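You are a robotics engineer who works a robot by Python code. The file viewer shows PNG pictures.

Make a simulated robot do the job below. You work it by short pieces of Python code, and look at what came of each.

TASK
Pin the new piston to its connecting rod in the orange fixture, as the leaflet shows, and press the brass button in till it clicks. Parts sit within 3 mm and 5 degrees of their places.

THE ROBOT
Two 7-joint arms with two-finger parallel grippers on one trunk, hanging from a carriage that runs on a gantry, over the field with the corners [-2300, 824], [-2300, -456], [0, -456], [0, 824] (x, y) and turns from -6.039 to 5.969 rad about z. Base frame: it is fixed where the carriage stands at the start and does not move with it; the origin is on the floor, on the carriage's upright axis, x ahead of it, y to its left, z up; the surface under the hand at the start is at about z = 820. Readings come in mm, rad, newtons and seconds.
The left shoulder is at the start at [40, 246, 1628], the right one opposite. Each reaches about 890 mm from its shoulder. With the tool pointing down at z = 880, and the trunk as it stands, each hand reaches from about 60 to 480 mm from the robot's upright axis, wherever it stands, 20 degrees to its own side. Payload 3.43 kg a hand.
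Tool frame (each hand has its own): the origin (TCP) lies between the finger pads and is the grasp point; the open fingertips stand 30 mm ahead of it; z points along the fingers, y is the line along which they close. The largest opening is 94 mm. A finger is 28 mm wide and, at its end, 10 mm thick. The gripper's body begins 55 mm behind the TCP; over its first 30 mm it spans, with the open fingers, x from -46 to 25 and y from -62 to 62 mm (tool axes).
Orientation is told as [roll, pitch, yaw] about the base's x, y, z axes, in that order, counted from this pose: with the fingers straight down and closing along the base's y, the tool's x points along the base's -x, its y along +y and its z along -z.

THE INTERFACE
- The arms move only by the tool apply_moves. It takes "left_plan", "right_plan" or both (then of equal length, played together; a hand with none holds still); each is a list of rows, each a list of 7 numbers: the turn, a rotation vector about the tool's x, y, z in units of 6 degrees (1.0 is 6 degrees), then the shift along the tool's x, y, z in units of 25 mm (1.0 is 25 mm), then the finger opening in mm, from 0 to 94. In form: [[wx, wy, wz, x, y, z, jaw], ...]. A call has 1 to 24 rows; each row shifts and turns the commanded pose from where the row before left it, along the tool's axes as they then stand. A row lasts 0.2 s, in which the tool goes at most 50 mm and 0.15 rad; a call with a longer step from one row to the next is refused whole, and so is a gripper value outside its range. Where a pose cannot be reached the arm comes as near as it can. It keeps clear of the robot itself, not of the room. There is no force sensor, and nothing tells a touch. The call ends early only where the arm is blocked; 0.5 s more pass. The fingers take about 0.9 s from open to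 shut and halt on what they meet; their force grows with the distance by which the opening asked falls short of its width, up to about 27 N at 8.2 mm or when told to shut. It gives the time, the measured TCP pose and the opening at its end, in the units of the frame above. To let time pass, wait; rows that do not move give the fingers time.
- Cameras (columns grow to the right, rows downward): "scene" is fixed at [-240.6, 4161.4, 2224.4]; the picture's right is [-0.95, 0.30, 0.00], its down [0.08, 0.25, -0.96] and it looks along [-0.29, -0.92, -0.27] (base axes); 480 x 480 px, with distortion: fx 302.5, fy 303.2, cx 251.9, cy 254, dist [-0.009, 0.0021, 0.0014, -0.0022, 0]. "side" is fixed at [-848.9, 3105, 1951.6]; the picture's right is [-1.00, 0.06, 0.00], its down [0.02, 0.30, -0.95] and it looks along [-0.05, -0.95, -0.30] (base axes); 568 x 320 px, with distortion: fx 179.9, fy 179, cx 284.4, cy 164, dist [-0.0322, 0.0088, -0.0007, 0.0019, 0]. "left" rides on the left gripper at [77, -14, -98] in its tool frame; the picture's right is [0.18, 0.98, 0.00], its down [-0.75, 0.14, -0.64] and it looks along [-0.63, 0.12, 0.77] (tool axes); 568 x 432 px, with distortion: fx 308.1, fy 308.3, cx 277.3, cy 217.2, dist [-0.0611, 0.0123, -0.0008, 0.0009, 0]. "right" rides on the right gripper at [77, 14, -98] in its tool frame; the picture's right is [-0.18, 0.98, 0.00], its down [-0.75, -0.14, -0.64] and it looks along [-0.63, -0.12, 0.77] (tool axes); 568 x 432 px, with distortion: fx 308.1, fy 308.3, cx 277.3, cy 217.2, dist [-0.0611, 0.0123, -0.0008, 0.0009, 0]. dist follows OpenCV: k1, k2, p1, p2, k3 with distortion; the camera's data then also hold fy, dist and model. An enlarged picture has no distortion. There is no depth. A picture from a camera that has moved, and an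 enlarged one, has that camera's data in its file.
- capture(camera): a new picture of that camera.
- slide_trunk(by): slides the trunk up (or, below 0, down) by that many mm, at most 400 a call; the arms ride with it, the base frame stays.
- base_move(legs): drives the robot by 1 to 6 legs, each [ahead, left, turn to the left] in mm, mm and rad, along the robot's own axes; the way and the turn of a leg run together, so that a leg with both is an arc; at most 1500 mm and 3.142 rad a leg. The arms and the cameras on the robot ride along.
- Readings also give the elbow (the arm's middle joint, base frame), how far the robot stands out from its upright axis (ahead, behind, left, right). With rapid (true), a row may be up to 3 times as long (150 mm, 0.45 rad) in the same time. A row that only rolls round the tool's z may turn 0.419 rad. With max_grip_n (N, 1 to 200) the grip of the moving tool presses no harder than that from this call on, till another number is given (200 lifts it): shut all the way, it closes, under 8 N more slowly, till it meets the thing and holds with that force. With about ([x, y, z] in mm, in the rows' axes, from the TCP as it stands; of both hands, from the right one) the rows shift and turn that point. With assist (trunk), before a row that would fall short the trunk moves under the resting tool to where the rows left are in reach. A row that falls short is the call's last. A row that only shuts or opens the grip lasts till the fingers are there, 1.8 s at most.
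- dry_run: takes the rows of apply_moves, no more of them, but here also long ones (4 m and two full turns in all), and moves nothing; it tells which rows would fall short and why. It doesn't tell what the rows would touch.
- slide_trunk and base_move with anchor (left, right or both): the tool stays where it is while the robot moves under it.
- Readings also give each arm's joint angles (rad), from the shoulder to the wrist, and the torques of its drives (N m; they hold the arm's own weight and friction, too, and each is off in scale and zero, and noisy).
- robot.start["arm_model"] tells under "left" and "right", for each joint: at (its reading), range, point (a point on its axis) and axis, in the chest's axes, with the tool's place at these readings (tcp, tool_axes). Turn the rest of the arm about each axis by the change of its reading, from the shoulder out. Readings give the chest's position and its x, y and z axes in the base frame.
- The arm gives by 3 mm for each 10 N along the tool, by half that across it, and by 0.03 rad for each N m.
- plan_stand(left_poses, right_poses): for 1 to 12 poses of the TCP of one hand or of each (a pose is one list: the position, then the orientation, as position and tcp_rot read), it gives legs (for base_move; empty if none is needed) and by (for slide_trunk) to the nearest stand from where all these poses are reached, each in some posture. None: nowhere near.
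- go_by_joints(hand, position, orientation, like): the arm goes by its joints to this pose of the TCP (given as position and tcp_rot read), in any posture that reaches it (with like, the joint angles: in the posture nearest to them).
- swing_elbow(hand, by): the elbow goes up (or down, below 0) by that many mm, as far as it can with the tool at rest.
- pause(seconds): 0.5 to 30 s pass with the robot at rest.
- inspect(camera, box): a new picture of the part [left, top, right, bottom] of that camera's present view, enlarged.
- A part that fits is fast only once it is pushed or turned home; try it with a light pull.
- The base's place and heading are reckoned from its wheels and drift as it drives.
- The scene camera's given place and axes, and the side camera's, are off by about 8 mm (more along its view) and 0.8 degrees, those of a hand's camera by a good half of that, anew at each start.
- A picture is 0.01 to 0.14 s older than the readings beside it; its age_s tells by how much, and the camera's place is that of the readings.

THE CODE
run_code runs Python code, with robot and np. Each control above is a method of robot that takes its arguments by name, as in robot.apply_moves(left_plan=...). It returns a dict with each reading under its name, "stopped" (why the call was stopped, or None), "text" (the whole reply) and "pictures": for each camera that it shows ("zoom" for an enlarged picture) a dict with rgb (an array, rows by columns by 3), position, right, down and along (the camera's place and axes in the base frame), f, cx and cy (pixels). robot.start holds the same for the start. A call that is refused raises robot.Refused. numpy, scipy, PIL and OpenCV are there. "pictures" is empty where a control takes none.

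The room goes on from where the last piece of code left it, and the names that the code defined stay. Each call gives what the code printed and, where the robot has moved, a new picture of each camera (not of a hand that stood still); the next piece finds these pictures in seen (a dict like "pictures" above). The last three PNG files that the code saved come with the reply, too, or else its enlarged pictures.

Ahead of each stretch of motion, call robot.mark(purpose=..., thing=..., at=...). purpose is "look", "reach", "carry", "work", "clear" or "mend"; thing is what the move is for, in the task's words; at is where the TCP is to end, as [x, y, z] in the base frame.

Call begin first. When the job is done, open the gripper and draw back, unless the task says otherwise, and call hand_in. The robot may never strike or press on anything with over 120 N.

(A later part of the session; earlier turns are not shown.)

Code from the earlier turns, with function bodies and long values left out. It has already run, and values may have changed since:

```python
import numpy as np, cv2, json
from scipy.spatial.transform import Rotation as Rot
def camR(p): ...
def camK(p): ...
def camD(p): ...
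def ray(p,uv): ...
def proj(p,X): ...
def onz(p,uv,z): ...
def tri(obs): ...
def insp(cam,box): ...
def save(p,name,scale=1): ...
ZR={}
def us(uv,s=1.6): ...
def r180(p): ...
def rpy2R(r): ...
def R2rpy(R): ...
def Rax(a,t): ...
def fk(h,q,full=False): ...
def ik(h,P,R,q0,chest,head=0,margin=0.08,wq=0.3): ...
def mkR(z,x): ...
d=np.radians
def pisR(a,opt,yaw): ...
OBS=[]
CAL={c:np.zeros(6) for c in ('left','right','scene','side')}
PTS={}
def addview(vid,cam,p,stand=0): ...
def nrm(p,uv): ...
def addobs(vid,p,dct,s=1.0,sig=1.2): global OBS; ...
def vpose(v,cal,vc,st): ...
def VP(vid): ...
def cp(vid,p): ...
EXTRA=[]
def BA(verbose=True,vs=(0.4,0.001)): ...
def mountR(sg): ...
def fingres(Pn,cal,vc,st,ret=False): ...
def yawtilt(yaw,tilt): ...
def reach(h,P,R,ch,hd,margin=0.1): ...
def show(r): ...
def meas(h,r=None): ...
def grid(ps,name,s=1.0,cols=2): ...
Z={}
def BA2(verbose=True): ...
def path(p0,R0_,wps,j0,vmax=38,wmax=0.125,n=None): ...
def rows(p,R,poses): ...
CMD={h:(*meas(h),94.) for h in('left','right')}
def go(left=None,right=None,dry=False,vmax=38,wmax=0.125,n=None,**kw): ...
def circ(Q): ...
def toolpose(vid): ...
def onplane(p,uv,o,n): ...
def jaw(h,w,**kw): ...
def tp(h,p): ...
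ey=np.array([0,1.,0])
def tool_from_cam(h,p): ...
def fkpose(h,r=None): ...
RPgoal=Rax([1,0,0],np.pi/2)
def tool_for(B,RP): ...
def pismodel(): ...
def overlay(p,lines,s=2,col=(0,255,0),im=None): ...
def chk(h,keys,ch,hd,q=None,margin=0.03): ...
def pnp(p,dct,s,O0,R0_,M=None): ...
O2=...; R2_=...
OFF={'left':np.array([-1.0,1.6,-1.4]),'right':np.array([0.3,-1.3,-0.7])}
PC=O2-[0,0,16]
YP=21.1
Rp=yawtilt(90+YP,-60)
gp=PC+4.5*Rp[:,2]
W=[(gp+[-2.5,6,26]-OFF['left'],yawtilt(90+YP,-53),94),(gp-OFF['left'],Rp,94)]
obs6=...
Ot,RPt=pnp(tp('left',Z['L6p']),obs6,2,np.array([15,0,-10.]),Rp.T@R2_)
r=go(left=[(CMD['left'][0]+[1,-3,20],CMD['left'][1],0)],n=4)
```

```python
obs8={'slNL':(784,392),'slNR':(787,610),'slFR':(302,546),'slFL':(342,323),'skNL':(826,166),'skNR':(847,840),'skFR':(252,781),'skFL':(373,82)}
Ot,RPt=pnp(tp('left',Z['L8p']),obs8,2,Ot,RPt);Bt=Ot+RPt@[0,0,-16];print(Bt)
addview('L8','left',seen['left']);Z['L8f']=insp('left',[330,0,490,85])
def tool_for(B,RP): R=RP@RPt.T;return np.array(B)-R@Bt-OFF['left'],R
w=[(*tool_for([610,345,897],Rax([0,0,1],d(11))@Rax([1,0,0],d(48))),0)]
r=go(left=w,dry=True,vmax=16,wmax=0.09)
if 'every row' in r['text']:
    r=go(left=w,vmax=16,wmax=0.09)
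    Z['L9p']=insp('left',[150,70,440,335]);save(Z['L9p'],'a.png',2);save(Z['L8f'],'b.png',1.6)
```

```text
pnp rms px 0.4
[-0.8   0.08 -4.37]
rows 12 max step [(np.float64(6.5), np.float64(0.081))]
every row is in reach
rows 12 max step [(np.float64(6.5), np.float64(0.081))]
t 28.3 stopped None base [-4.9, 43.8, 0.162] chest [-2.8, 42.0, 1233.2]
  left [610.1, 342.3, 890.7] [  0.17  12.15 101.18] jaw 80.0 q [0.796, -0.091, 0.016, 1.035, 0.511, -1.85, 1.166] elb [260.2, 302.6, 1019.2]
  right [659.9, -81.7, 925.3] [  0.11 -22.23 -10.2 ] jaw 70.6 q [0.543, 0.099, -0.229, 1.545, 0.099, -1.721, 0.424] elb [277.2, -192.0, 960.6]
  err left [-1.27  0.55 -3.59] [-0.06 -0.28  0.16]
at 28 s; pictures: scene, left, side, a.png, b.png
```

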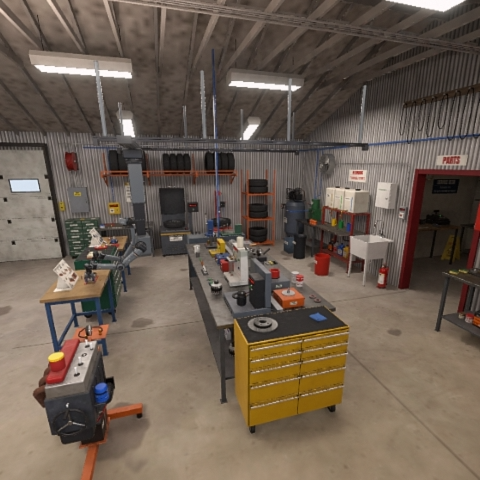

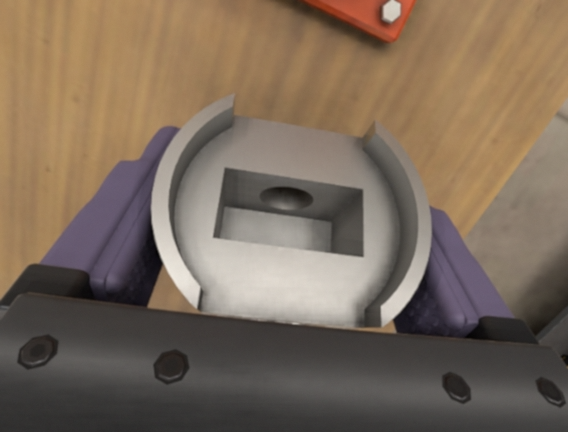

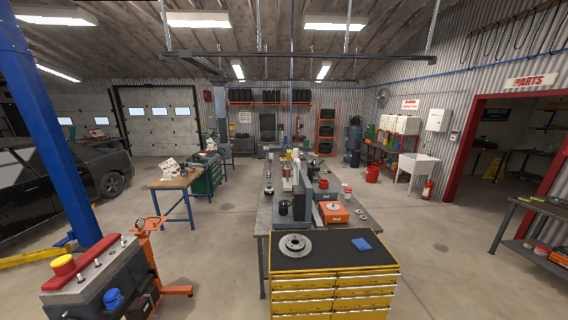

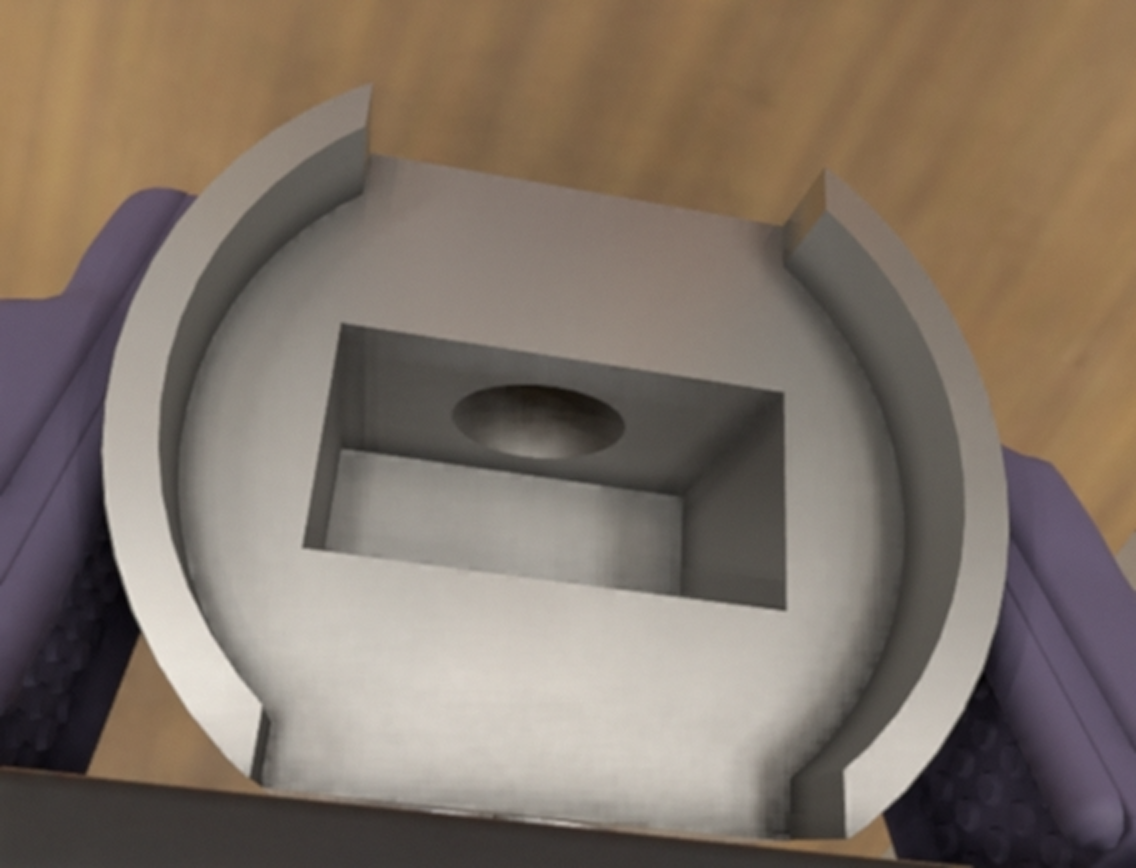

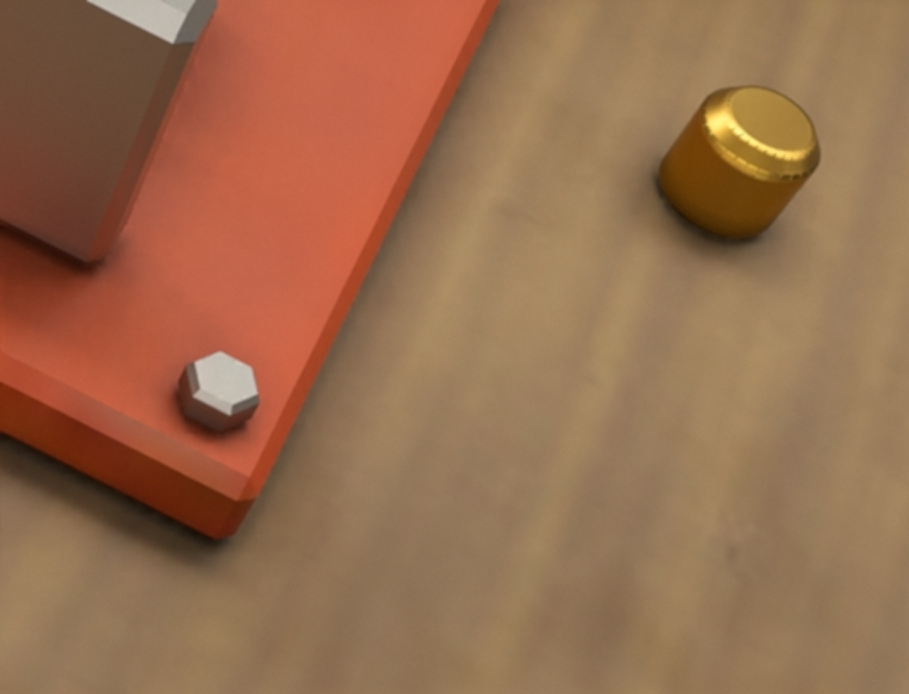

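```python
addobs('L8',Z['L8f'],{'boltNR':(223,378),'btn':(770,120)},1.6,1.5)
p=tp('left',Z['L9p'])
Q=(onplane(p,us([(342,449),(683,495),(452,416),(625,427),(538,384),(540,459),(470,396),(605,400),(475,444),(600,448)],2),Ot+RPt@[0,-11.07,0],RPt[:,1])-Ot)@RPt
print(Q[:2],circ(Q[2:][:,[0,2]]))
addview('L9','left',seen['left']);Z['L9f']=insp('left',[365,0,420,40]);save(Z['L9f'],'b.png')
OFF['left']=np.array([-1.0,1.0,-2.2])
SEAT=np.array([640.5,202.5,842.3])
w=[(*tool_for([632,265,922],Rax([0,0,1],d(3))@Rax([1,0,0],d(76))),0),(*tool_for(SEAT+[0,-1,31+30],RPgoal),0)]
r=go(left=w,dry=True,vmax=20,wmax=0.09)
if 'every row' in r['text']:
    r=go(left=w,vmax=20,wmax=0.09)
```

```text
[[ 21.75 -11.07 -32.15]
 [-22.03 -11.07 -31.33]] (array([  0.02, -16.24]), np.float64(9.830190981147958), np.float64(0.3733874244856151))
rows 11 max step [(np.float64(19.2), np.float64(0.084))]
every row is in reach
rows 11 max step [(np.float64(19.2), np.float64(0.084))]
t 31.0 stopped None base [-4.9, 43.8, 0.162] chest [-2.7, 42.0, 1233.2]
  left [638.9, 202.8, 900.5] [  0.17 -30.02  90.3 ] jaw 80.0 q [1.07, -0.293, -0.771, 0.476, 0.405, -1.737, 1.588] elb [304.4, 219.6, 1101.3]
  right [660.0, -81.7, 925.4] [  0.11 -22.23 -10.2 ] jaw 70.6 q [0.543, 0.101, -0.229, 1.545, 0.099, -1.721, 0.424] elb [277.2, -192.0, 960.6]
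  err left [-2.65  0.81 -0.82] [ 0.05 -0.18  0.1 ]
at 31 s; pictures: scene, left, side, b.png
```

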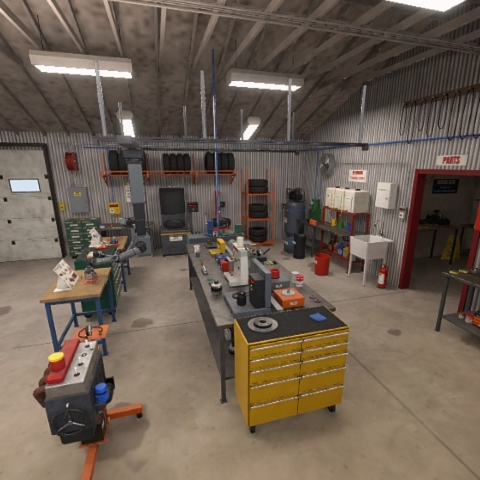

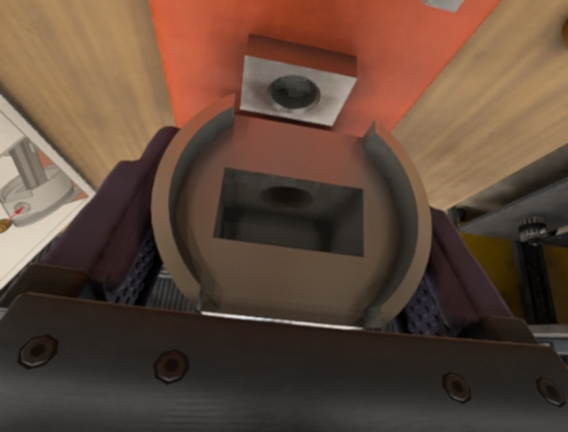

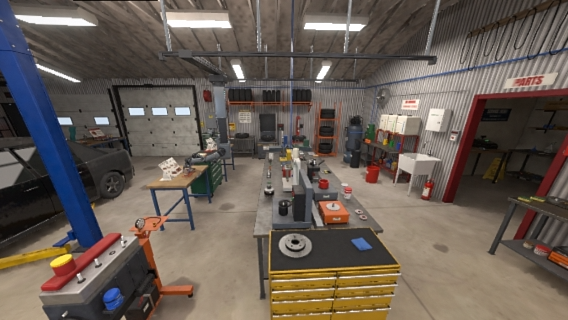

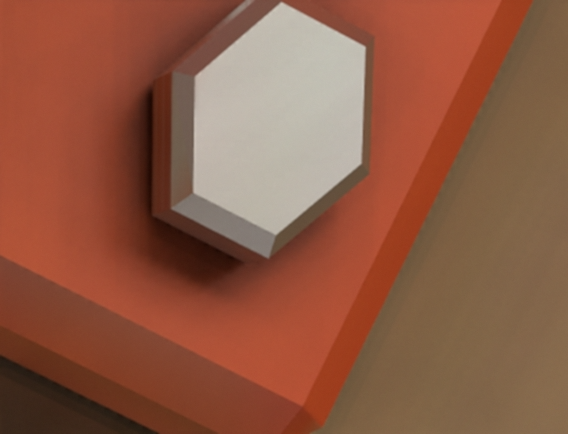

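```python
addobs('L9',Z['L9f'],{'boltNR':(279,120)},1,4)
addview('L10','left',seen['left']);Z['L10f']=insp('left',[225,25,385,150]);Z['L10p']=insp('left',[150,70,440,335]);Z['L10g']=insp('left',[410,0,480,45])
save(Z['L10f'],'a.png',2);save(Z['L10p'],'b.png',2);save(Z['L10g'],'c.png')
```

```text
at 31 s; pictures: a.png, b.png, c.png
```

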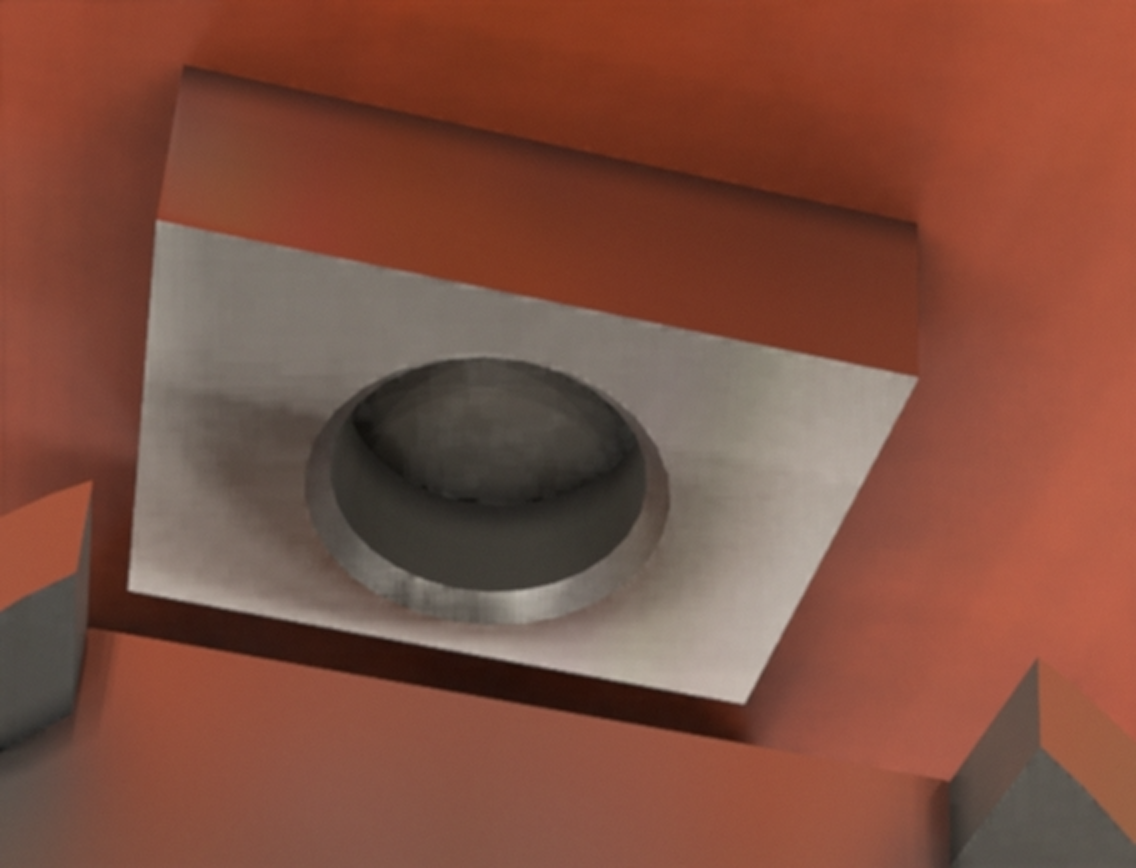

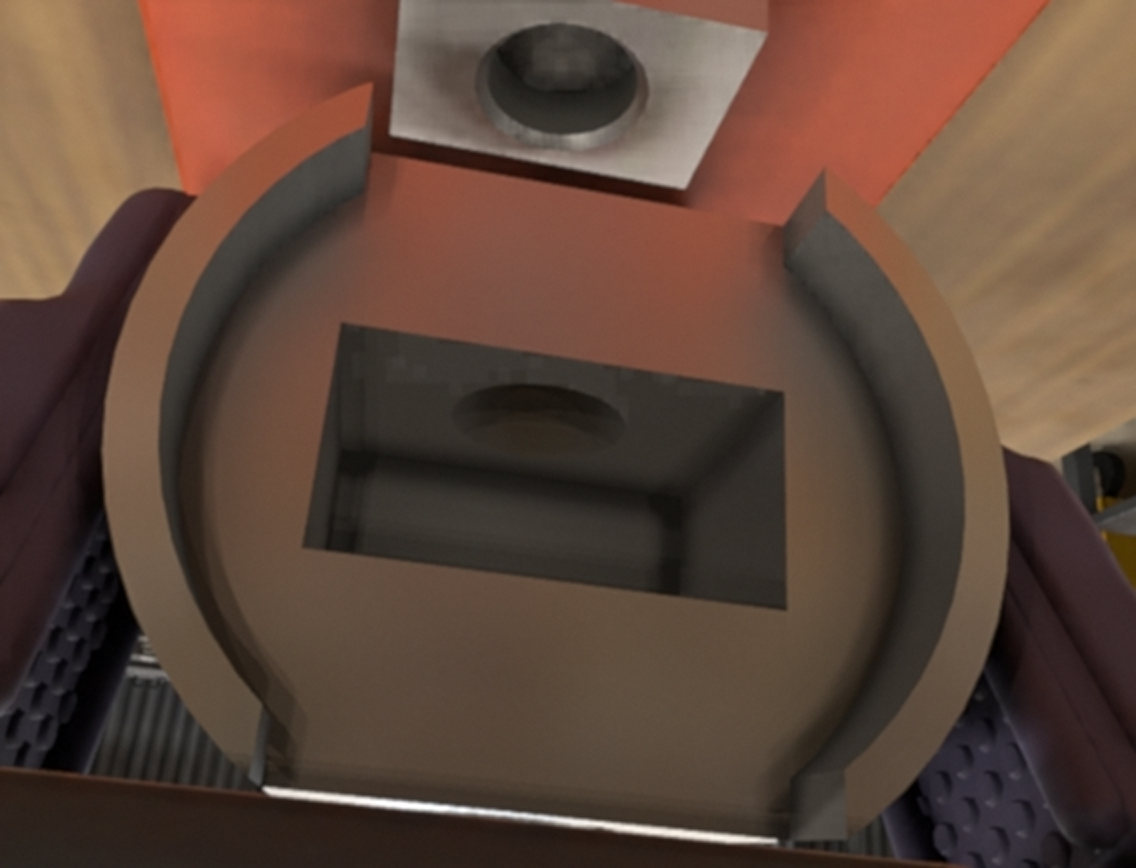

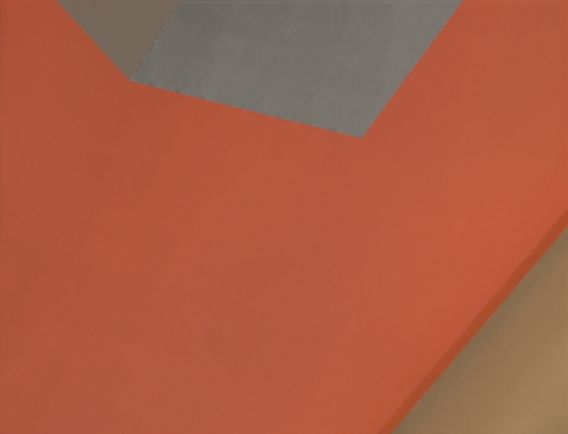

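```python
addobs('L10',Z['L10f'],{'seatFL':(157,218),'seatNL':(918,378),'seatNR':(745,704),'seatFR':(129,590)},2)
EXTRA.append(lambda P,*a:np.array([P['seatNL'][2]-P['seatNR'][2],P['seatNL'][2]-P['seatFR'][2],P['seatNL'][2]-P['seatFL'][2],P['seatNL'][2]-P['hole'][2]])/0.15)
BA2(False);print(CAL['left'],CAL['right'])
for k in('hole','seatNL','seatNR','seatFL','seatFR','stopN','stopF','boltNR','boltFR','boltFL','boltNL','btn'):print(k,PTS[k])
p=cp('L10',Z['L10f']);zs=PTS['seatNL'][2]
print('hole rim',circ(onz(p,us([(305,480),(669,495),(485,357),(495,624),(350,400),(630,412),(360,578),(625,580)],2),zs)))
print('hole inner',circ(onz(p,us([(332,465),(646,475),(495,591),(375,553),(605,556)],2),zs-1.8)))
print('plate z',onplane(p,us([(184,66),(917,224)],2),PTS['seatNL'],ey))
Ow,Rw=pnp(cp('L10',Z['L10p']),obs8,2,SEAT+[0,-16,61],RPgoal)
Bw=Ow+Rw@[0,0,-16.2];print('bore centre',Bw,'button',Bw+Rw@[0,-34,0],'rot err',np.degrees(Rot.from_matrix(Rw@RPgoal.T).as_rotvec()))
print('tool',toolpose('L10')[0]-CMD['left'][0])
```

```text
[-2.13 -2.39 15.43  0.01 -0.    0.  ] [ 0.9   3.43 -7.64 -0.01  0.01 -0.01]
hole [640.21 203.5  843.09]
seatNL [618.66 187.56 843.1 ]
seatNR [618.61 218.   843.1 ]
seatFL [662.55 187.45 843.1 ]
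seatFR [662.57 218.01 843.11]
stopN [612.61 242.01 860.67]
stopF [669.22 243.15 859.75]
boltNR [590.67 258.89 834.36]
boltFR [691.12 258.75 834.29]
boltFL [690.04  -1.9  834.31]
boltNL [590.25  -1.97 834.32]
btn [538.21 156.41 832.54]
hole rim (array([640.61, 203.47]), np.float64(11.435467400270413), np.float64(0.0778274443903349))
hole inner (array([640.59, 203.89]), np.float64(10.005477403758823), np.float64(0.05412475445742307))
plate z [[662.5  187.56 831.25]
 [618.71 187.56 831.29]]
pnp rms px 0.4
bore centre [640.35 200.76 903.6 ] button [640.41 200.74 869.6 ] rot err [-0.04 -0.1   0.04]
tool [-1.22  0.65 -2.56]
at 31 s; pictures: none, as the robot has not moved
```

```python
HOLE=np.array([640.6,203.55,843.1])
c=CMD['left'];r=go(left=[(c[0]+[0.2,2.8,-11],c[1],0),(c[0]+[0.2,2.8,-22.5],c[1],0)],n=5)
addview('L11','left',seen['left']);Z['L11f']=insp('left',[215,60,395,170]);save(Z['L11f'],'a.png',2)
```

```text
rows 5 max step [(np.float64(6.4), np.float64(0.0))]
t 32.2 stopped None base [-4.9, 43.8, 0.162] chest [-2.8, 42.0, 1233.2]
  left [639.9, 207.4, 877.1] [  0.23 -29.91  90.3 ] jaw 80.0 q [1.082, -0.323, -0.73, 0.367, 0.354, -1.648, 1.637] elb [304.5, 208.6, 1108.4]
  right [659.9, -81.6, 925.3] [  0.11 -22.23 -10.2 ] jaw 70.6 q [0.543, 0.099, -0.229, 1.545, 0.099, -1.721, 0.424] elb [277.2, -192.0, 960.6]
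  err left [-1.85  2.61 -1.72] [-0.06 -0.13  0.13]
at 32 s; pictures: scene, left, side, a.png
```

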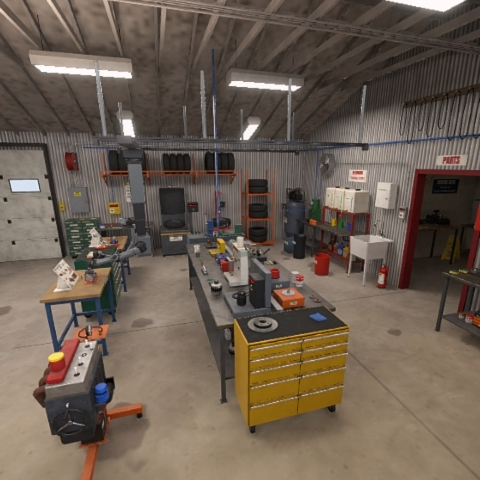

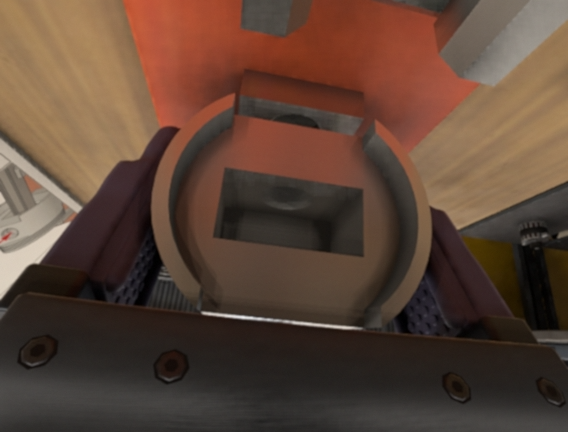

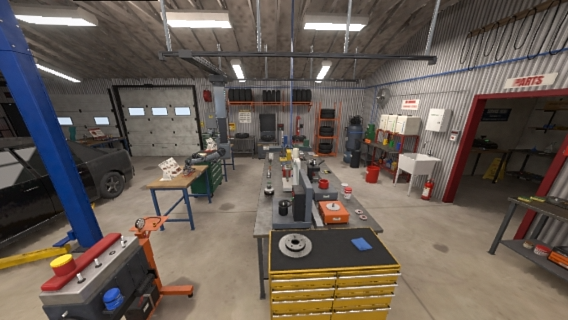

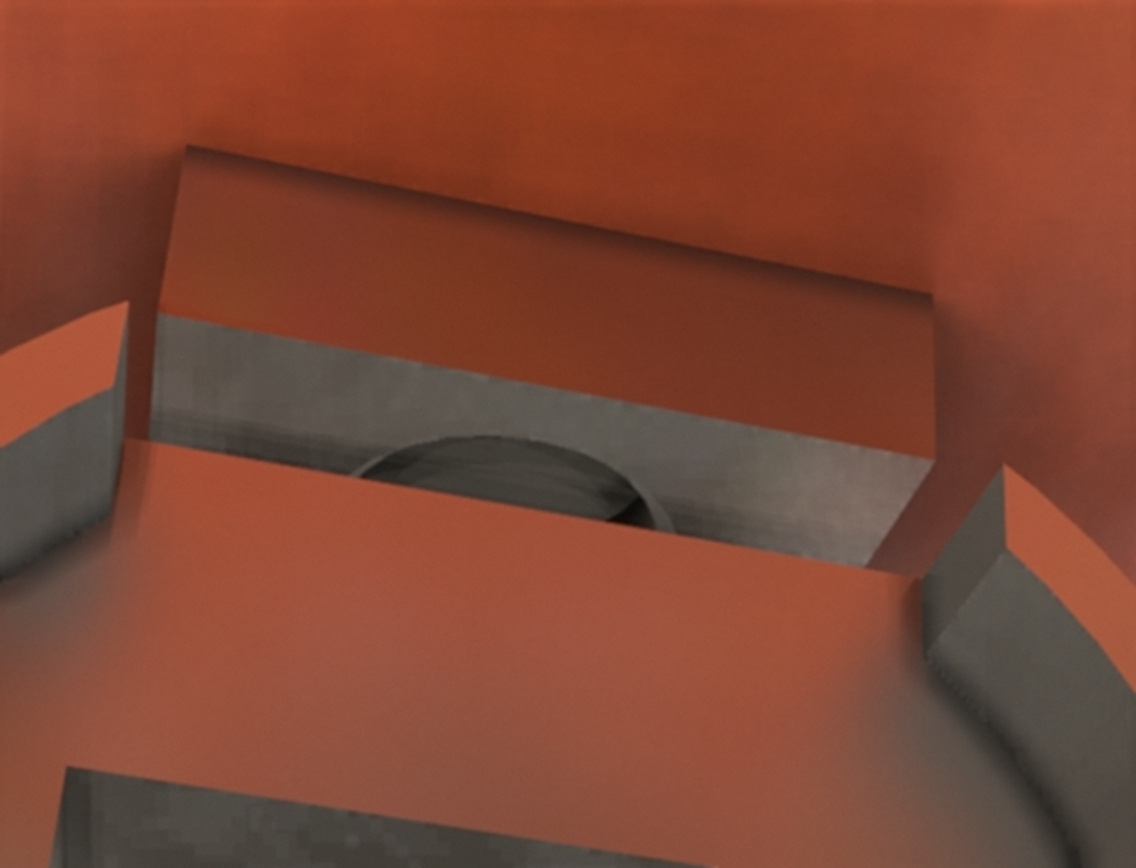

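```python
addobs('L10',Z['L10f'],{'seatFLb':(184,66),'seatNLb':(917,224)},2,2)
addobs('L11',Z['L11f'],{'seatFL':(158,312),'seatNL':(936,460),'seatFLb':(187,146),'seatNLb':(933,295)},2,1.5)
BA2(False)
pt,Rt=toolpose('L11');hc=(PTS['seatFL']+PTS['seatNL'])/2+[0,16.05,0]
print(pt+Rt@(Ot+RPt@[0,0,-16.2])-hc,hc,np.degrees(Rot.from_matrix(Rt@RPt@RPgoal.T).as_rotvec()),pt-CMD['left'][0])
```

```text
[ 1.01 -0.84 40.2 ] [640.76 203.36 843.26] [-0.   -0.11 -0.04] [ 0.09 -0.98  0.46]
at 32 s; pictures: none, as the robot has not moved
```

```python
c=CMD['left'];r=go(left=[(c[0]+[-0.9,0.5,-2.5],c[1],0),(c[0]+[-0.9,0.5,-8],c[1],0)],n=4);print(r['left_joint torques'])
addview('L12','left',seen['left']);Z['L12f']=insp('left',[215,60,395,170]);save(Z['L12f'],'a.png',2)
```

```text
rows 4 max step [(np.float64(3.0), np.float64(0.0))]
t 33.1 stopped None base [-4.9, 43.8, 0.162] chest [-1.0, 41.3, 1232.2]
  left [639.4, 205.6, 869.2] [  0.11 -29.91  90.3 ] jaw 80.0 q [1.068, -0.311, -0.73, 0.389, 0.302, -1.649, 1.688] elb [301.9, 214.0, 1101.3]
  right [659.8, -81.7, 925.3] [  0.11 -22.12 -10.2 ] jaw 70.6 q [0.545, 0.099, -0.229, 1.548, 0.099, -1.726, 0.424] elb [277.0, -187.8, 962.1]
  err left [-1.45  0.31 -1.62] [-0.06 -0.23  0.07]
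[24.62, -4.39, -0.52, 7.14, 0.67, 0.06, 0.01]
at 33 s; pictures: scene, left, side, a.png
```

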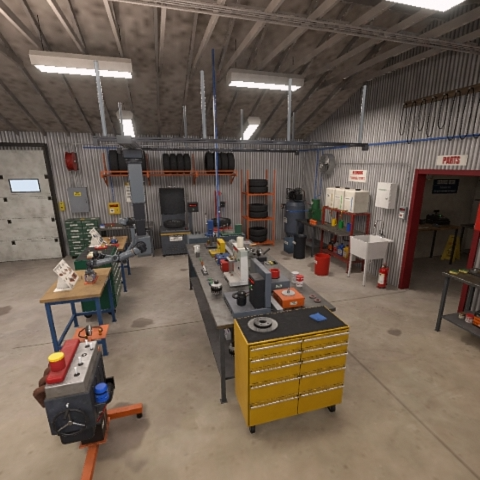

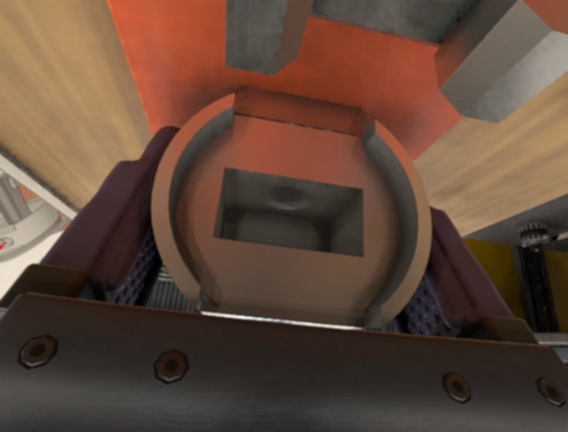

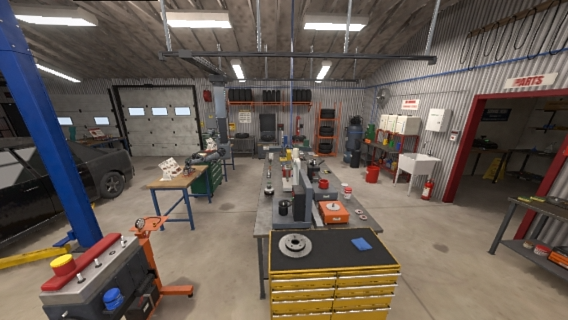

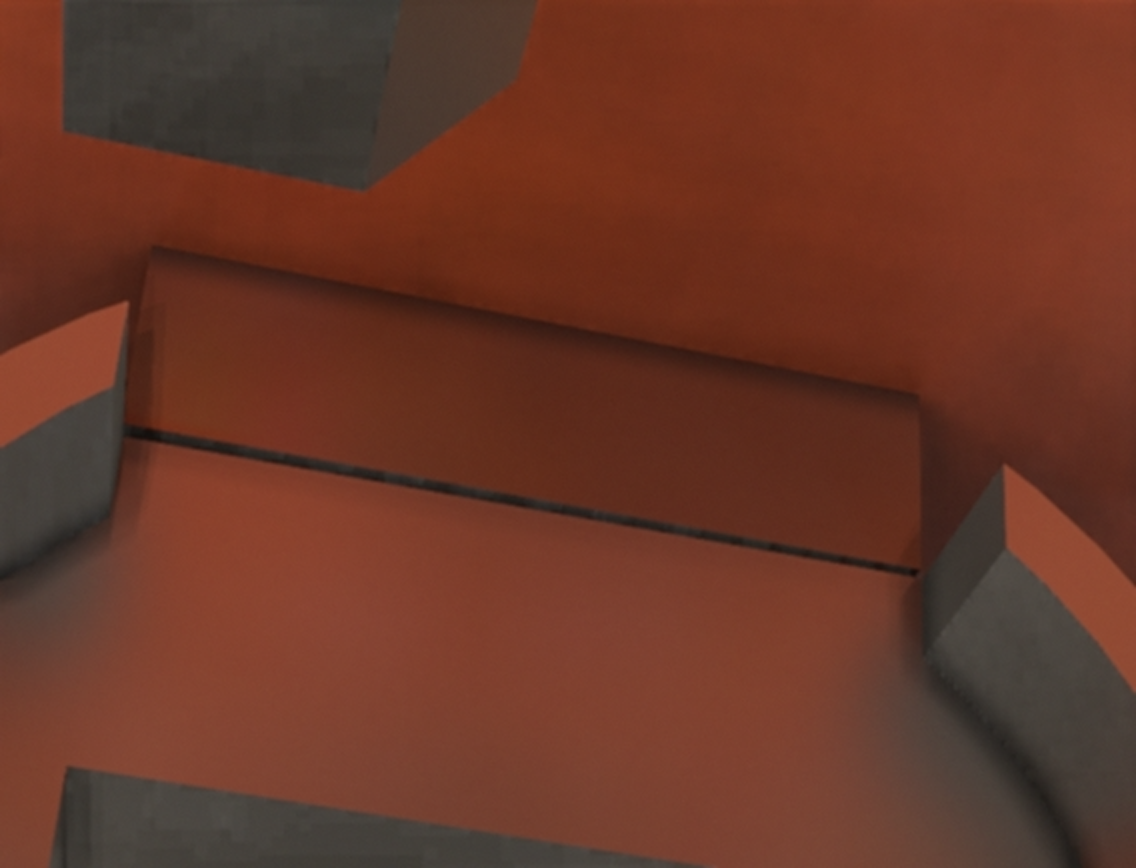

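```python
addobs('L12',Z['L12f'],{'seatNL':(919,570),'seatFLb':(152,246),'seatNLb':(919,394)},2,2)
Z['L12a']=insp('left',[205,0,345,90]);Z['L12b']=insp('left',[420,0,568,135])
grid([Z['L12a'],Z['L12b']],'a.png',1.6);save(ZR['fixR'],'b.png',1.6)
```

```text
at 33 s; pictures: a.png, b.png
```

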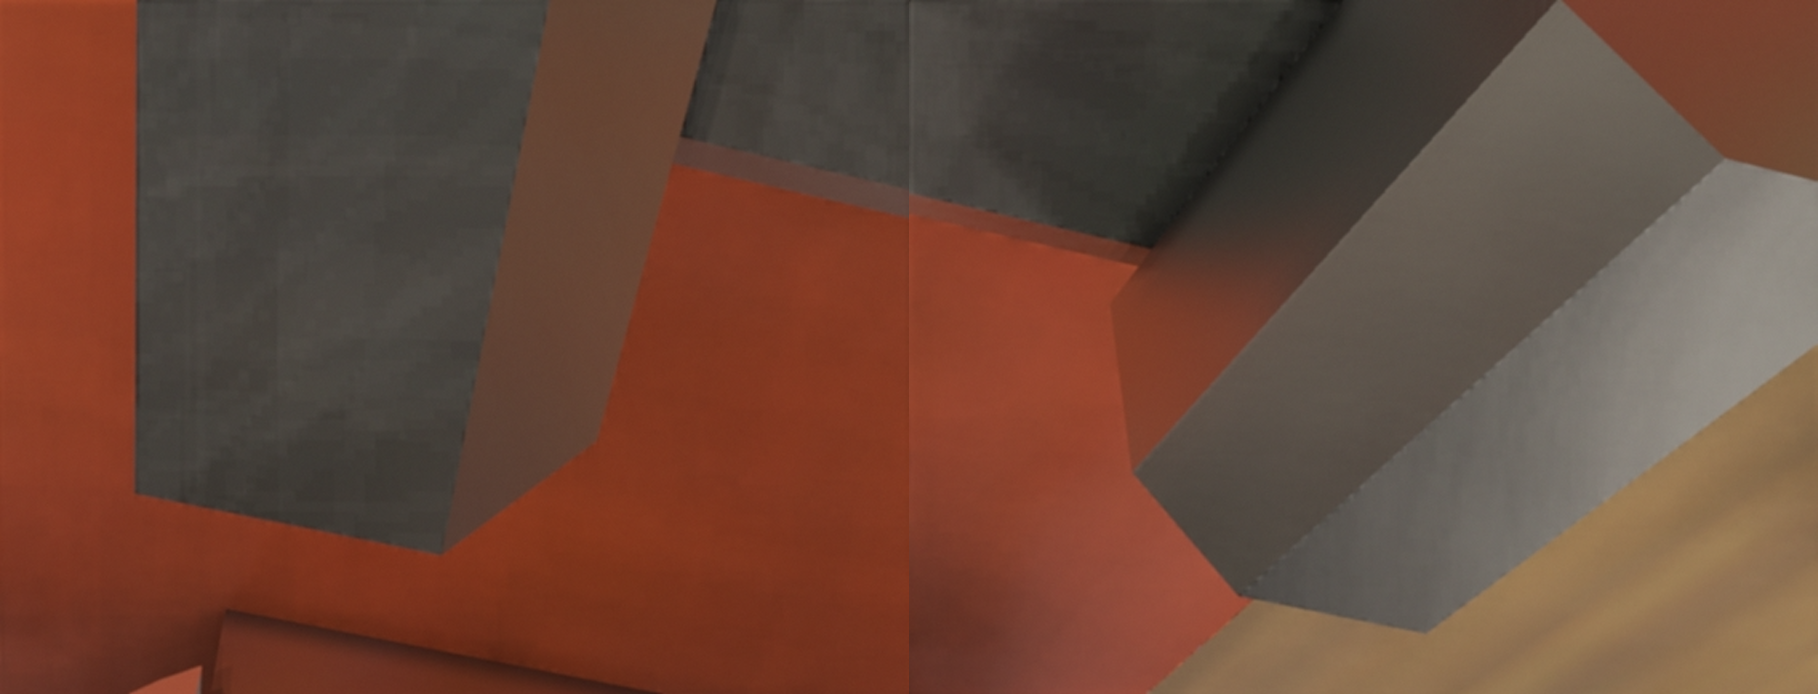

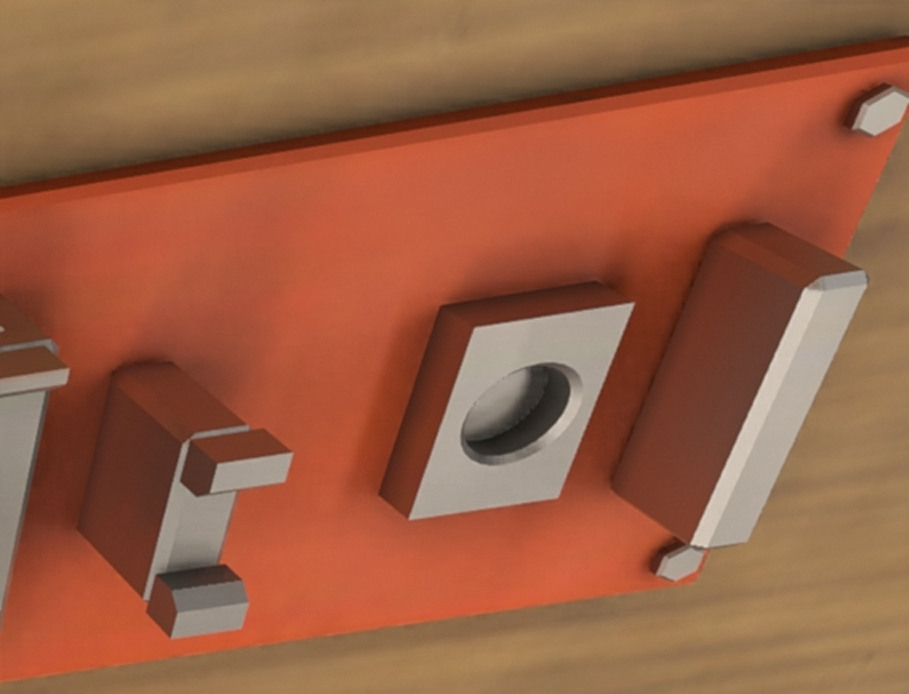

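```python
addobs('L12',Z['L12a'],{'fkFo':(135,492),'fkFi':(441,554),'fkFc':(598,440)},1.6,2)
addobs('L12',Z['L12b'],{'fkNo':(517,633),'fkNi':(331,596),'fkNi2':(815,158)},1.6,2)
addobs('L10',Z['L10g'],{'fkNi':(131,81),'fkNo':(361,137)},1,3)
addobs('R0',ZR['fixR'],{'fkFo':(243,628),'fkFi':(248,601),'fkFc':(228,565),'fkNo':(292,451),'fkNi':(284,478),'fkNi2':(209,493)},1.6,1.5)
BA2(False)
for k in('seatNL','seatFL','fkFo','fkFi','fkFc','fkNo','fkNi','fkNi2','railFRo','railFRi','railNLo','railNRo','rodB','rodS','bossA','bossB','pinT','pinB','btn','tabL'):print(k,PTS[k])
p=cp('L12',Z['L12b']);print('near post inner',onplane(p,us([(225,471),(202,305),(243,247)]),PTS['fkNi'],ey))
rb,rs=PTS['rodB'],PTS['rodS'];ax=np.r_[(rs-rb)[:2],0];print('L',np.linalg.norm(ax),'dir',np.degrees(np.arctan2(ax[1],ax[0])));ax/=np.linalg.norm(ax);Rrod=np.c_[ax,np.cross([0,0,1],ax),[0,0,1]]
loc=lambda X:(X-rb)@Rrod
p=cp('R5',Z['R5b']);print('ring outer',circ(loc(onz(p,us([(188,400),(430,203),(697,430),(460,632),(260,560),(640,563),(250,258),(620,272)]),rb[2]))))
for zt in(821,822,823):print('ring bottom',zt,circ(loc(onz(p,us([(430,67),(330,88),(540,87),(620,145),(672,225)]),zt))))
p=cp('R2',Z['R2s']);print('small outer',circ(loc(onz(p,us([(233,510),(370,426),(522,535),(420,611),(275,452),(480,460),(262,567)]),rs[2]))),'bore',circ(loc(onz(p,us([(283,515),(375,462),(475,535),(385,578)]),rs[2]-0.5))))
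for dz in(-3,-4,-5):
    print('shank',dz,loc(onz(cp('R2',Z['R2s']),us([(312,400),(499,441),(432,0),(666,0)]),rb[2]+dz)).round(1).tolist(),loc(onz(cp('R2',Z['R2b']),us([(279,463),(441,526)]),rb[2]+dz)).round(1).tolist(),loc(onz(cp('R5',Z['R5b']),us([(302,590),(435,632)]),rb[2]+dz)).round(1).tolist())
print(loc(PTS['bossA']),loc(PTS['bossB']),loc(onz(cp('R5',Z['R5b']),us([(173,203),(772,418),(113,441),(777,402)]),PTS['bossA'][2])))
```

```text
seatNL [618.66 187.25 843.48]
seatFL [663.27 187.19 843.41]
fkFo [661.54 136.36 876.04]
fkFi [654.78 135.62 876.83]
fkFc [651.25 137.6  870.32]
fkNo [620.25 134.76 877.88]
fkNi [626.5  134.89 877.69]
fkNi2 [626.67 120.37 877.84]
railFRo [683.32   3.56 871.8 ]
railFRi [677.54   3.71 860.62]
railNLo [597.14  90.37 873.52]
railNRo [597.86   3.08 872.3 ]
rodB [664.46 -96.83 845.27]
rodS [ 762.04 -190.49  842.14]
bossA [ 653.71 -133.7   841.57]
bossB [702.58 -84.07 840.66]
pinT [766.29  53.92 870.88]
pinB [767.04  54.   823.28]
btn [538.7  156.33 832.56]
tabL [473.48 610.25 821.64]
near post inner [[629.56 134.89 873.55]
 [629.62 134.89 866.49]
 [627.77 134.89 863.3 ]]
L 135.25932310606558 dir -43.827342559154154
ring outer (array([ 0.23, -0.01]), np.float64(29.60464779517394), np.float64(0.2663956310636081))
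ring bottom 821 (array([-0.25,  0.82]), np.float64(29.19121510055191), np.float64(0.0937642222520567))
ring bottom 822 (array([-0.92,  0.57]), np.float64(29.022232792671897), np.float64(0.09322143927373867))
ring bottom 823 (array([-1.59,  0.33]), np.float64(28.85325048479166), np.float64(0.09267865629542754))
small outer (array([135.47,   0.41]), np.float64(14.802030357715209), np.float64(0.3196498782375472)) bore (array([135.74,   0.38]), np.float64(9.566360110051482), np.float64(0.328027962016051))
shank -3 [[119.2, -9.7, -3.0], [118.7, 9.0, -3.0], [66.8, -9.4, -3.0], [59.6, 9.2, -3.0]] [[30.4, -9.5, -3.0], [31.2, 9.3, -3.0]] [[30.7, -9.7, -3.0], [31.9, 8.9, -3.0]]
shank -4 [[120.3, -9.6, -4.0], [119.8, 9.2, -4.0], [67.7, -9.3, -4.0], [60.4, 9.5, -4.0]] [[31.1, -9.3, -4.0], [31.9, 9.5, -4.0]] [[31.7, -9.5, -4.0], [32.8, 9.3, -4.0]]
shank -5 [[121.4, -9.4, -5.0], [120.9, 9.4, -5.0], [68.5, -9.1, -5.0], [61.2, 9.7, -5.0]] [[31.8, -9.2, -5.0], [32.5, 9.7, -5.0]] [[32.6, -9.3, -5.0], [33.8, 9.6, -5.0]]
[ 17.78 -34.04  -3.7 ] [18.66 35.6  -4.61] [[-15.2  -34.22  -3.7 ]
 [-15.11  35.76  -3.7 ]
 [ 16.27 -35.65  -3.7 ]
 [-17.3   35.21  -3.7 ]]
at 33 s; pictures: none, as the robot has not moved
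```

```python
c=CMD['left'];r=go(left=[(c[0]+[0,0,-0.9],c[1],0)],n=1)
robot.mark(purpose='clear',thing='piston',at=[627,248,958])
r=jaw('left',94)
Z['L13f']=insp('left',[215,60,395,170]);save(Z['L13f'],'a.png',2)
OBS=[o for o in OBS if not(o[0]=='L12' and o[1]=='seatNL')]
BA2()
```

```text
rows 1 max step [(np.float64(0.9), np.float64(0.0))]
t 33.4 stopped None base [-4.9, 43.8, 0.162] chest [-0.8, 41.3, 1232.3]
  left [639.5, 205.6, 868.8] [  0.11 -29.91  90.3 ] jaw 80.0 q [1.068, -0.312, -0.73, 0.386, 0.302, -1.648, 1.689] elb [301.9, 214.0, 1101.3]
  right [660.1, -81.7, 925.6] [  0.11 -22.23 -10.2 ] jaw 70.6 q [0.545, 0.099, -0.229, 1.548, 0.099, -1.724, 0.424] elb [280.3, -192.1, 961.2]
  err left [-1.35  0.31 -1.12] [-0.06 -0.23  0.07]
t 34.2 stopped None base [-4.9, 43.8, 0.162] chest [-0.8, 41.5, 1232.3]
  left [639.4, 205.5, 867.5] [  0.11 -29.91  90.3 ] jaw 94.0 q [1.068, -0.312, -0.728, 0.382, 0.3, -1.644, 1.691] elb [302.8, 213.2, 1101.5]
  right [660.1, -81.5, 925.3] [  0.06 -22.23 -10.31] jaw 70.6 q [0.545, 0.099, -0.229, 1.546, 0.099, -1.724, 0.424] elb [278.1, -189.8, 959.6]
cost 166.2 nobs 146
left [-1.87 -3.12 15.98] [ 0.27 -0.26  0.04] sd [0.28 0.52 0.66] [0.1  0.09 0.07]
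right [ 0.73  2.59 -7.25] [-0.54  0.88 -0.35] sd [0.37 0.66 0.76] [0.16 0.12 0.07]
scene [-7.68 -3.56  1.45] [-1.02 -0.45 -0.29] sd [ 7.03  6.57 11.48] [0.13 0.11 0.22]
side [-0.18  1.83 -0.16] [-0.35  0.1  -0.25] sd [ 7.08  7.04 10.2 ] [0.14 0.13 0.23]
stand 1 [-1.09 -0.73] 0.05
  bad R0 fkFc [7.72 1.69]
boltFL [690.37  -1.9  834.53] [0.72 0.48 0.73]
boltFR [691.28 258.6  834.59] [0.47 0.47 0.67]
boltNL [590.65  -1.96 834.54] [0.53 0.48 0.67]
boltNR [590.99 258.76 834.59] [0.35 0.42 0.62]
bossA [ 653.69 -133.7   841.59] [1.63 1.42 2.86]
bossB [702.56 -84.07 840.69] [2.29 0.8  2.87]
btn [538.68 156.33 832.58] [0.4  0.44 0.68]
fkFc [651.33 137.71 870.22] [0.43 0.91 1.13]
fkFi [654.87 135.73 876.74] [0.43 0.73 0.92]
fkFo [661.67 136.5  875.92] [0.51 0.89 1.06]
fkNi [626.5  134.93 877.66] [0.43 0.48 0.76]
fkNi2 [626.68 120.38 877.8 ] [0.51 0.48 0.77]
fkNo [620.26 134.8  877.86] [0.44 0.47 0.76]
hole [640.47 203.37 843.5 ] [0.49 0.49 0.67]
lblBL [597.12  86.61 838.21] [0.54 0.45 0.84]
lblBR [597.2   11.72 838.04] [0.73 0.52 1.04]
lblTL [597.42  86.8  853.62] [0.53 0.45 0.81]
lblTR [597.43  11.71 853.63] [0.72 0.51 0.99]
pinB [767.03  53.99 823.3 ] [0.93 1.28 1.21]
pinT [766.28  53.91 870.9 ] [0.82 0.64 0.87]
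railFRi [677.53   3.71 860.63] [1.52 0.75 1.97]
railFRo [683.31   3.56 871.82] [1.51 0.73 1.78]
railNLo [597.12  90.37 873.55] [1.12 0.81 1.62]
railNRo [597.83   3.08 872.33] [0.74 0.51 0.96]
rodB [664.45 -96.83 845.3 ] [0.91 0.68 1.34]
rodS [ 762.03 -190.51  842.16] [1.16 1.02 1.22]
seatFL [663.26 187.19 843.43] [0.4  0.44 0.66]
seatFLb [663.42 187.64 830.96] [0.43 1.61 1.78]
seatFR [663.15 218.03 843.51] [0.4  0.48 0.67]
seatNL [618.62 187.24 843.51] [0.39 0.41 0.66]
seatNLb [618.55 187.5  831.18] [0.78 1.56 1.73]
seatNR [618.79 217.91 843.55] [0.37 0.42 0.66]
skFL [604.54 391.07 879.11] [0.42 0.46 0.67]
skFR [593.97 451.77 879.2 ] [0.43 0.52 0.69]
skNL [561.28 383.62 879.12] [0.39 0.44 0.66]
skNR [550.69 444.38 879.13] [0.41 0.5  0.68]
slFL [601.11 410.62 869.08] [0.43 0.47 0.72]
slFR [597.32 432.37 869.29] [0.43 0.5  0.73]
slNL [558.08 403.13 869.18] [0.4  0.46 0.69]
slNR [554.26 424.94 869.22] [0.4  0.48 0.7 ]
stopF [669.25 242.93 860.29] [0.49 0.46 0.87]
stopN [612.86 241.83 861.01] [0.38 0.45 0.73]
tabL [473.47 610.27 821.66] [0.89 1.38 1.12]
tabR [ 473.37 -342.14  821.52] [1.11 1.55 1.38]
at 34 s; pictures: scene, left, side, a.png
```

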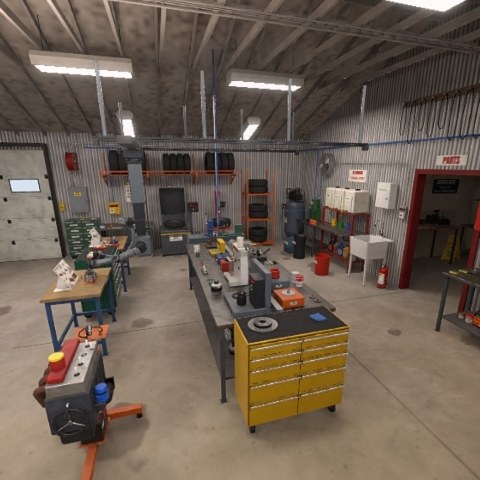

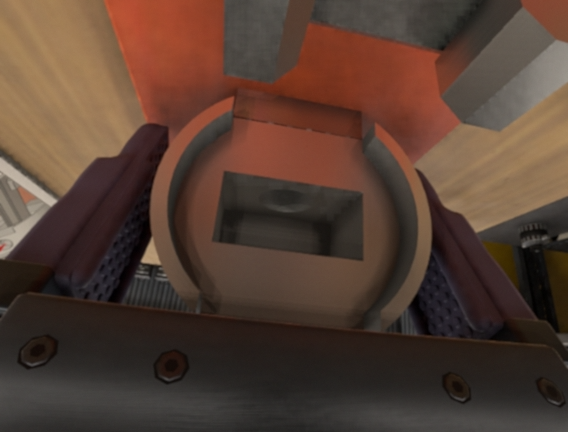

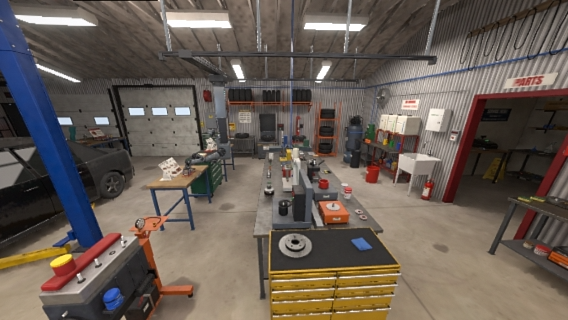

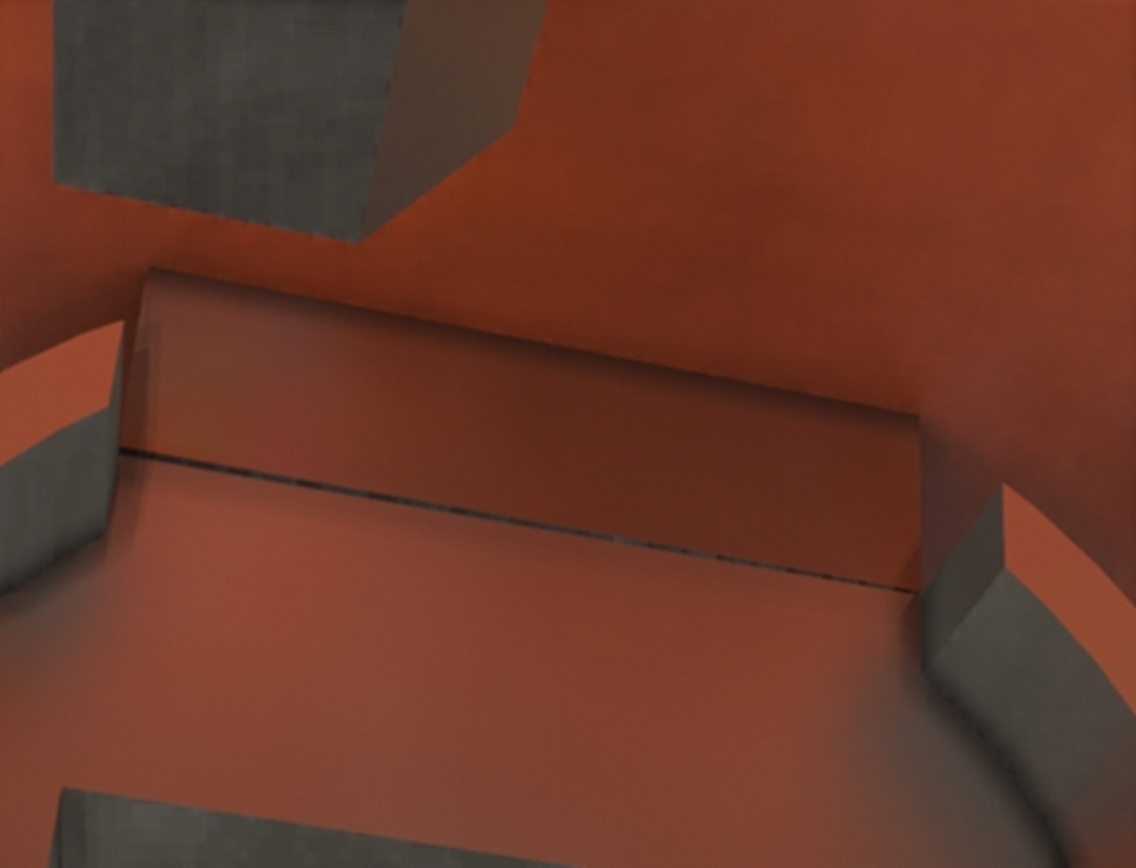

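```python
OBS=[o for o in OBS if not(o[1]=='fkFc')]
BA2(False)
for k in('hole','seatNL','seatFL','fkFo','fkFi','fkNo','fkNi','fkNi2','rodB','rodS','tabL'):print(k,PTS[k])
print('offR',toolpose('R5')[0]-CMD['right'][0])
OFF['right']=np.array([0.1,-1.5,-1.2])
rb,rs=PTS['rodB'].copy(),PTS['rodS'].copy();ax=np.r_[(rs-rb)[:2],0];ax/=np.linalg.norm(ax);yr=np.degrees(np.arctan2(ax[1],ax[0]))
Rr=yawtilt(yr,30);gr=rb+ax*35.2+[0,0,17.0];print(gr)
c=CMD['left']
WL=[(c[0]+[0,-3,42],yawtilt(90,22),94),(np.array([627,248,958.])-OFF['left'],yawtilt(90,-15),94)]
WR=[(gr-32*Rr[:,2]-OFF['right'],Rr,40)]
r=go(left=WL,right=WR,dry=True,vmax=22)
if 'every row' in r['text']:
    robot.mark(purpose='reach',thing='connecting rod',at=[float(v) for v in gr])
    r=go(left=WL,right=WR,vmax=22)
```

```text
hole [640.45 203.35 843.51]
seatNL [618.64 187.28 843.53]
seatFL [663.22 187.24 843.46]
fkFo [661.63 136.45 876.18]
fkFi [654.88 135.73 876.94]
fkNo [620.35 134.87 877.97]
fkNi [626.58 135.   877.78]
fkNi2 [626.71 120.52 877.87]
rodB [664.42 -96.82 845.24]
rodS [ 761.98 -190.47  842.08]
tabL [473.47 610.26 821.64]
offR [ 0.59 -1.51 -0.87]
[ 689.82 -121.2   862.24]
rows 10 max step [(np.float64(19.5), np.float64(0.103)), (np.float64(5.7), np.float64(0.07))]
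every row is in reach
rows 10 max step [(np.float64(19.5), np.float64(0.103)), (np.float64(5.7), np.float64(0.07))]
t 37.2 stopped None base [-4.9, 43.8, 0.162] chest [-0.8, 41.4, 1232.3]
  left [626.3, 249.0, 959.3] [-0.23 14.9  89.67] jaw 94.0 q [0.89, -0.211, -0.028, 1.033, 0.403, -1.958, 1.215] elb [283.2, 262.3, 1045.7]
  right [679.1, -110.0, 891.0] [ -0.06 -29.68 -43.6 ] jaw 40.4 q [0.672, 0.267, -0.604, 1.349, 0.368, -1.703, 0.969] elb [308.5, -230.2, 988.5]
  err left [-1.7  2.  -0.9] [ 0.1  -0.22 -0.27]
  err right [ 0.92 -1.38 -0.15] [0.19 0.27 0.2 ]
at 37 s; pictures: scene, right, left, side
```

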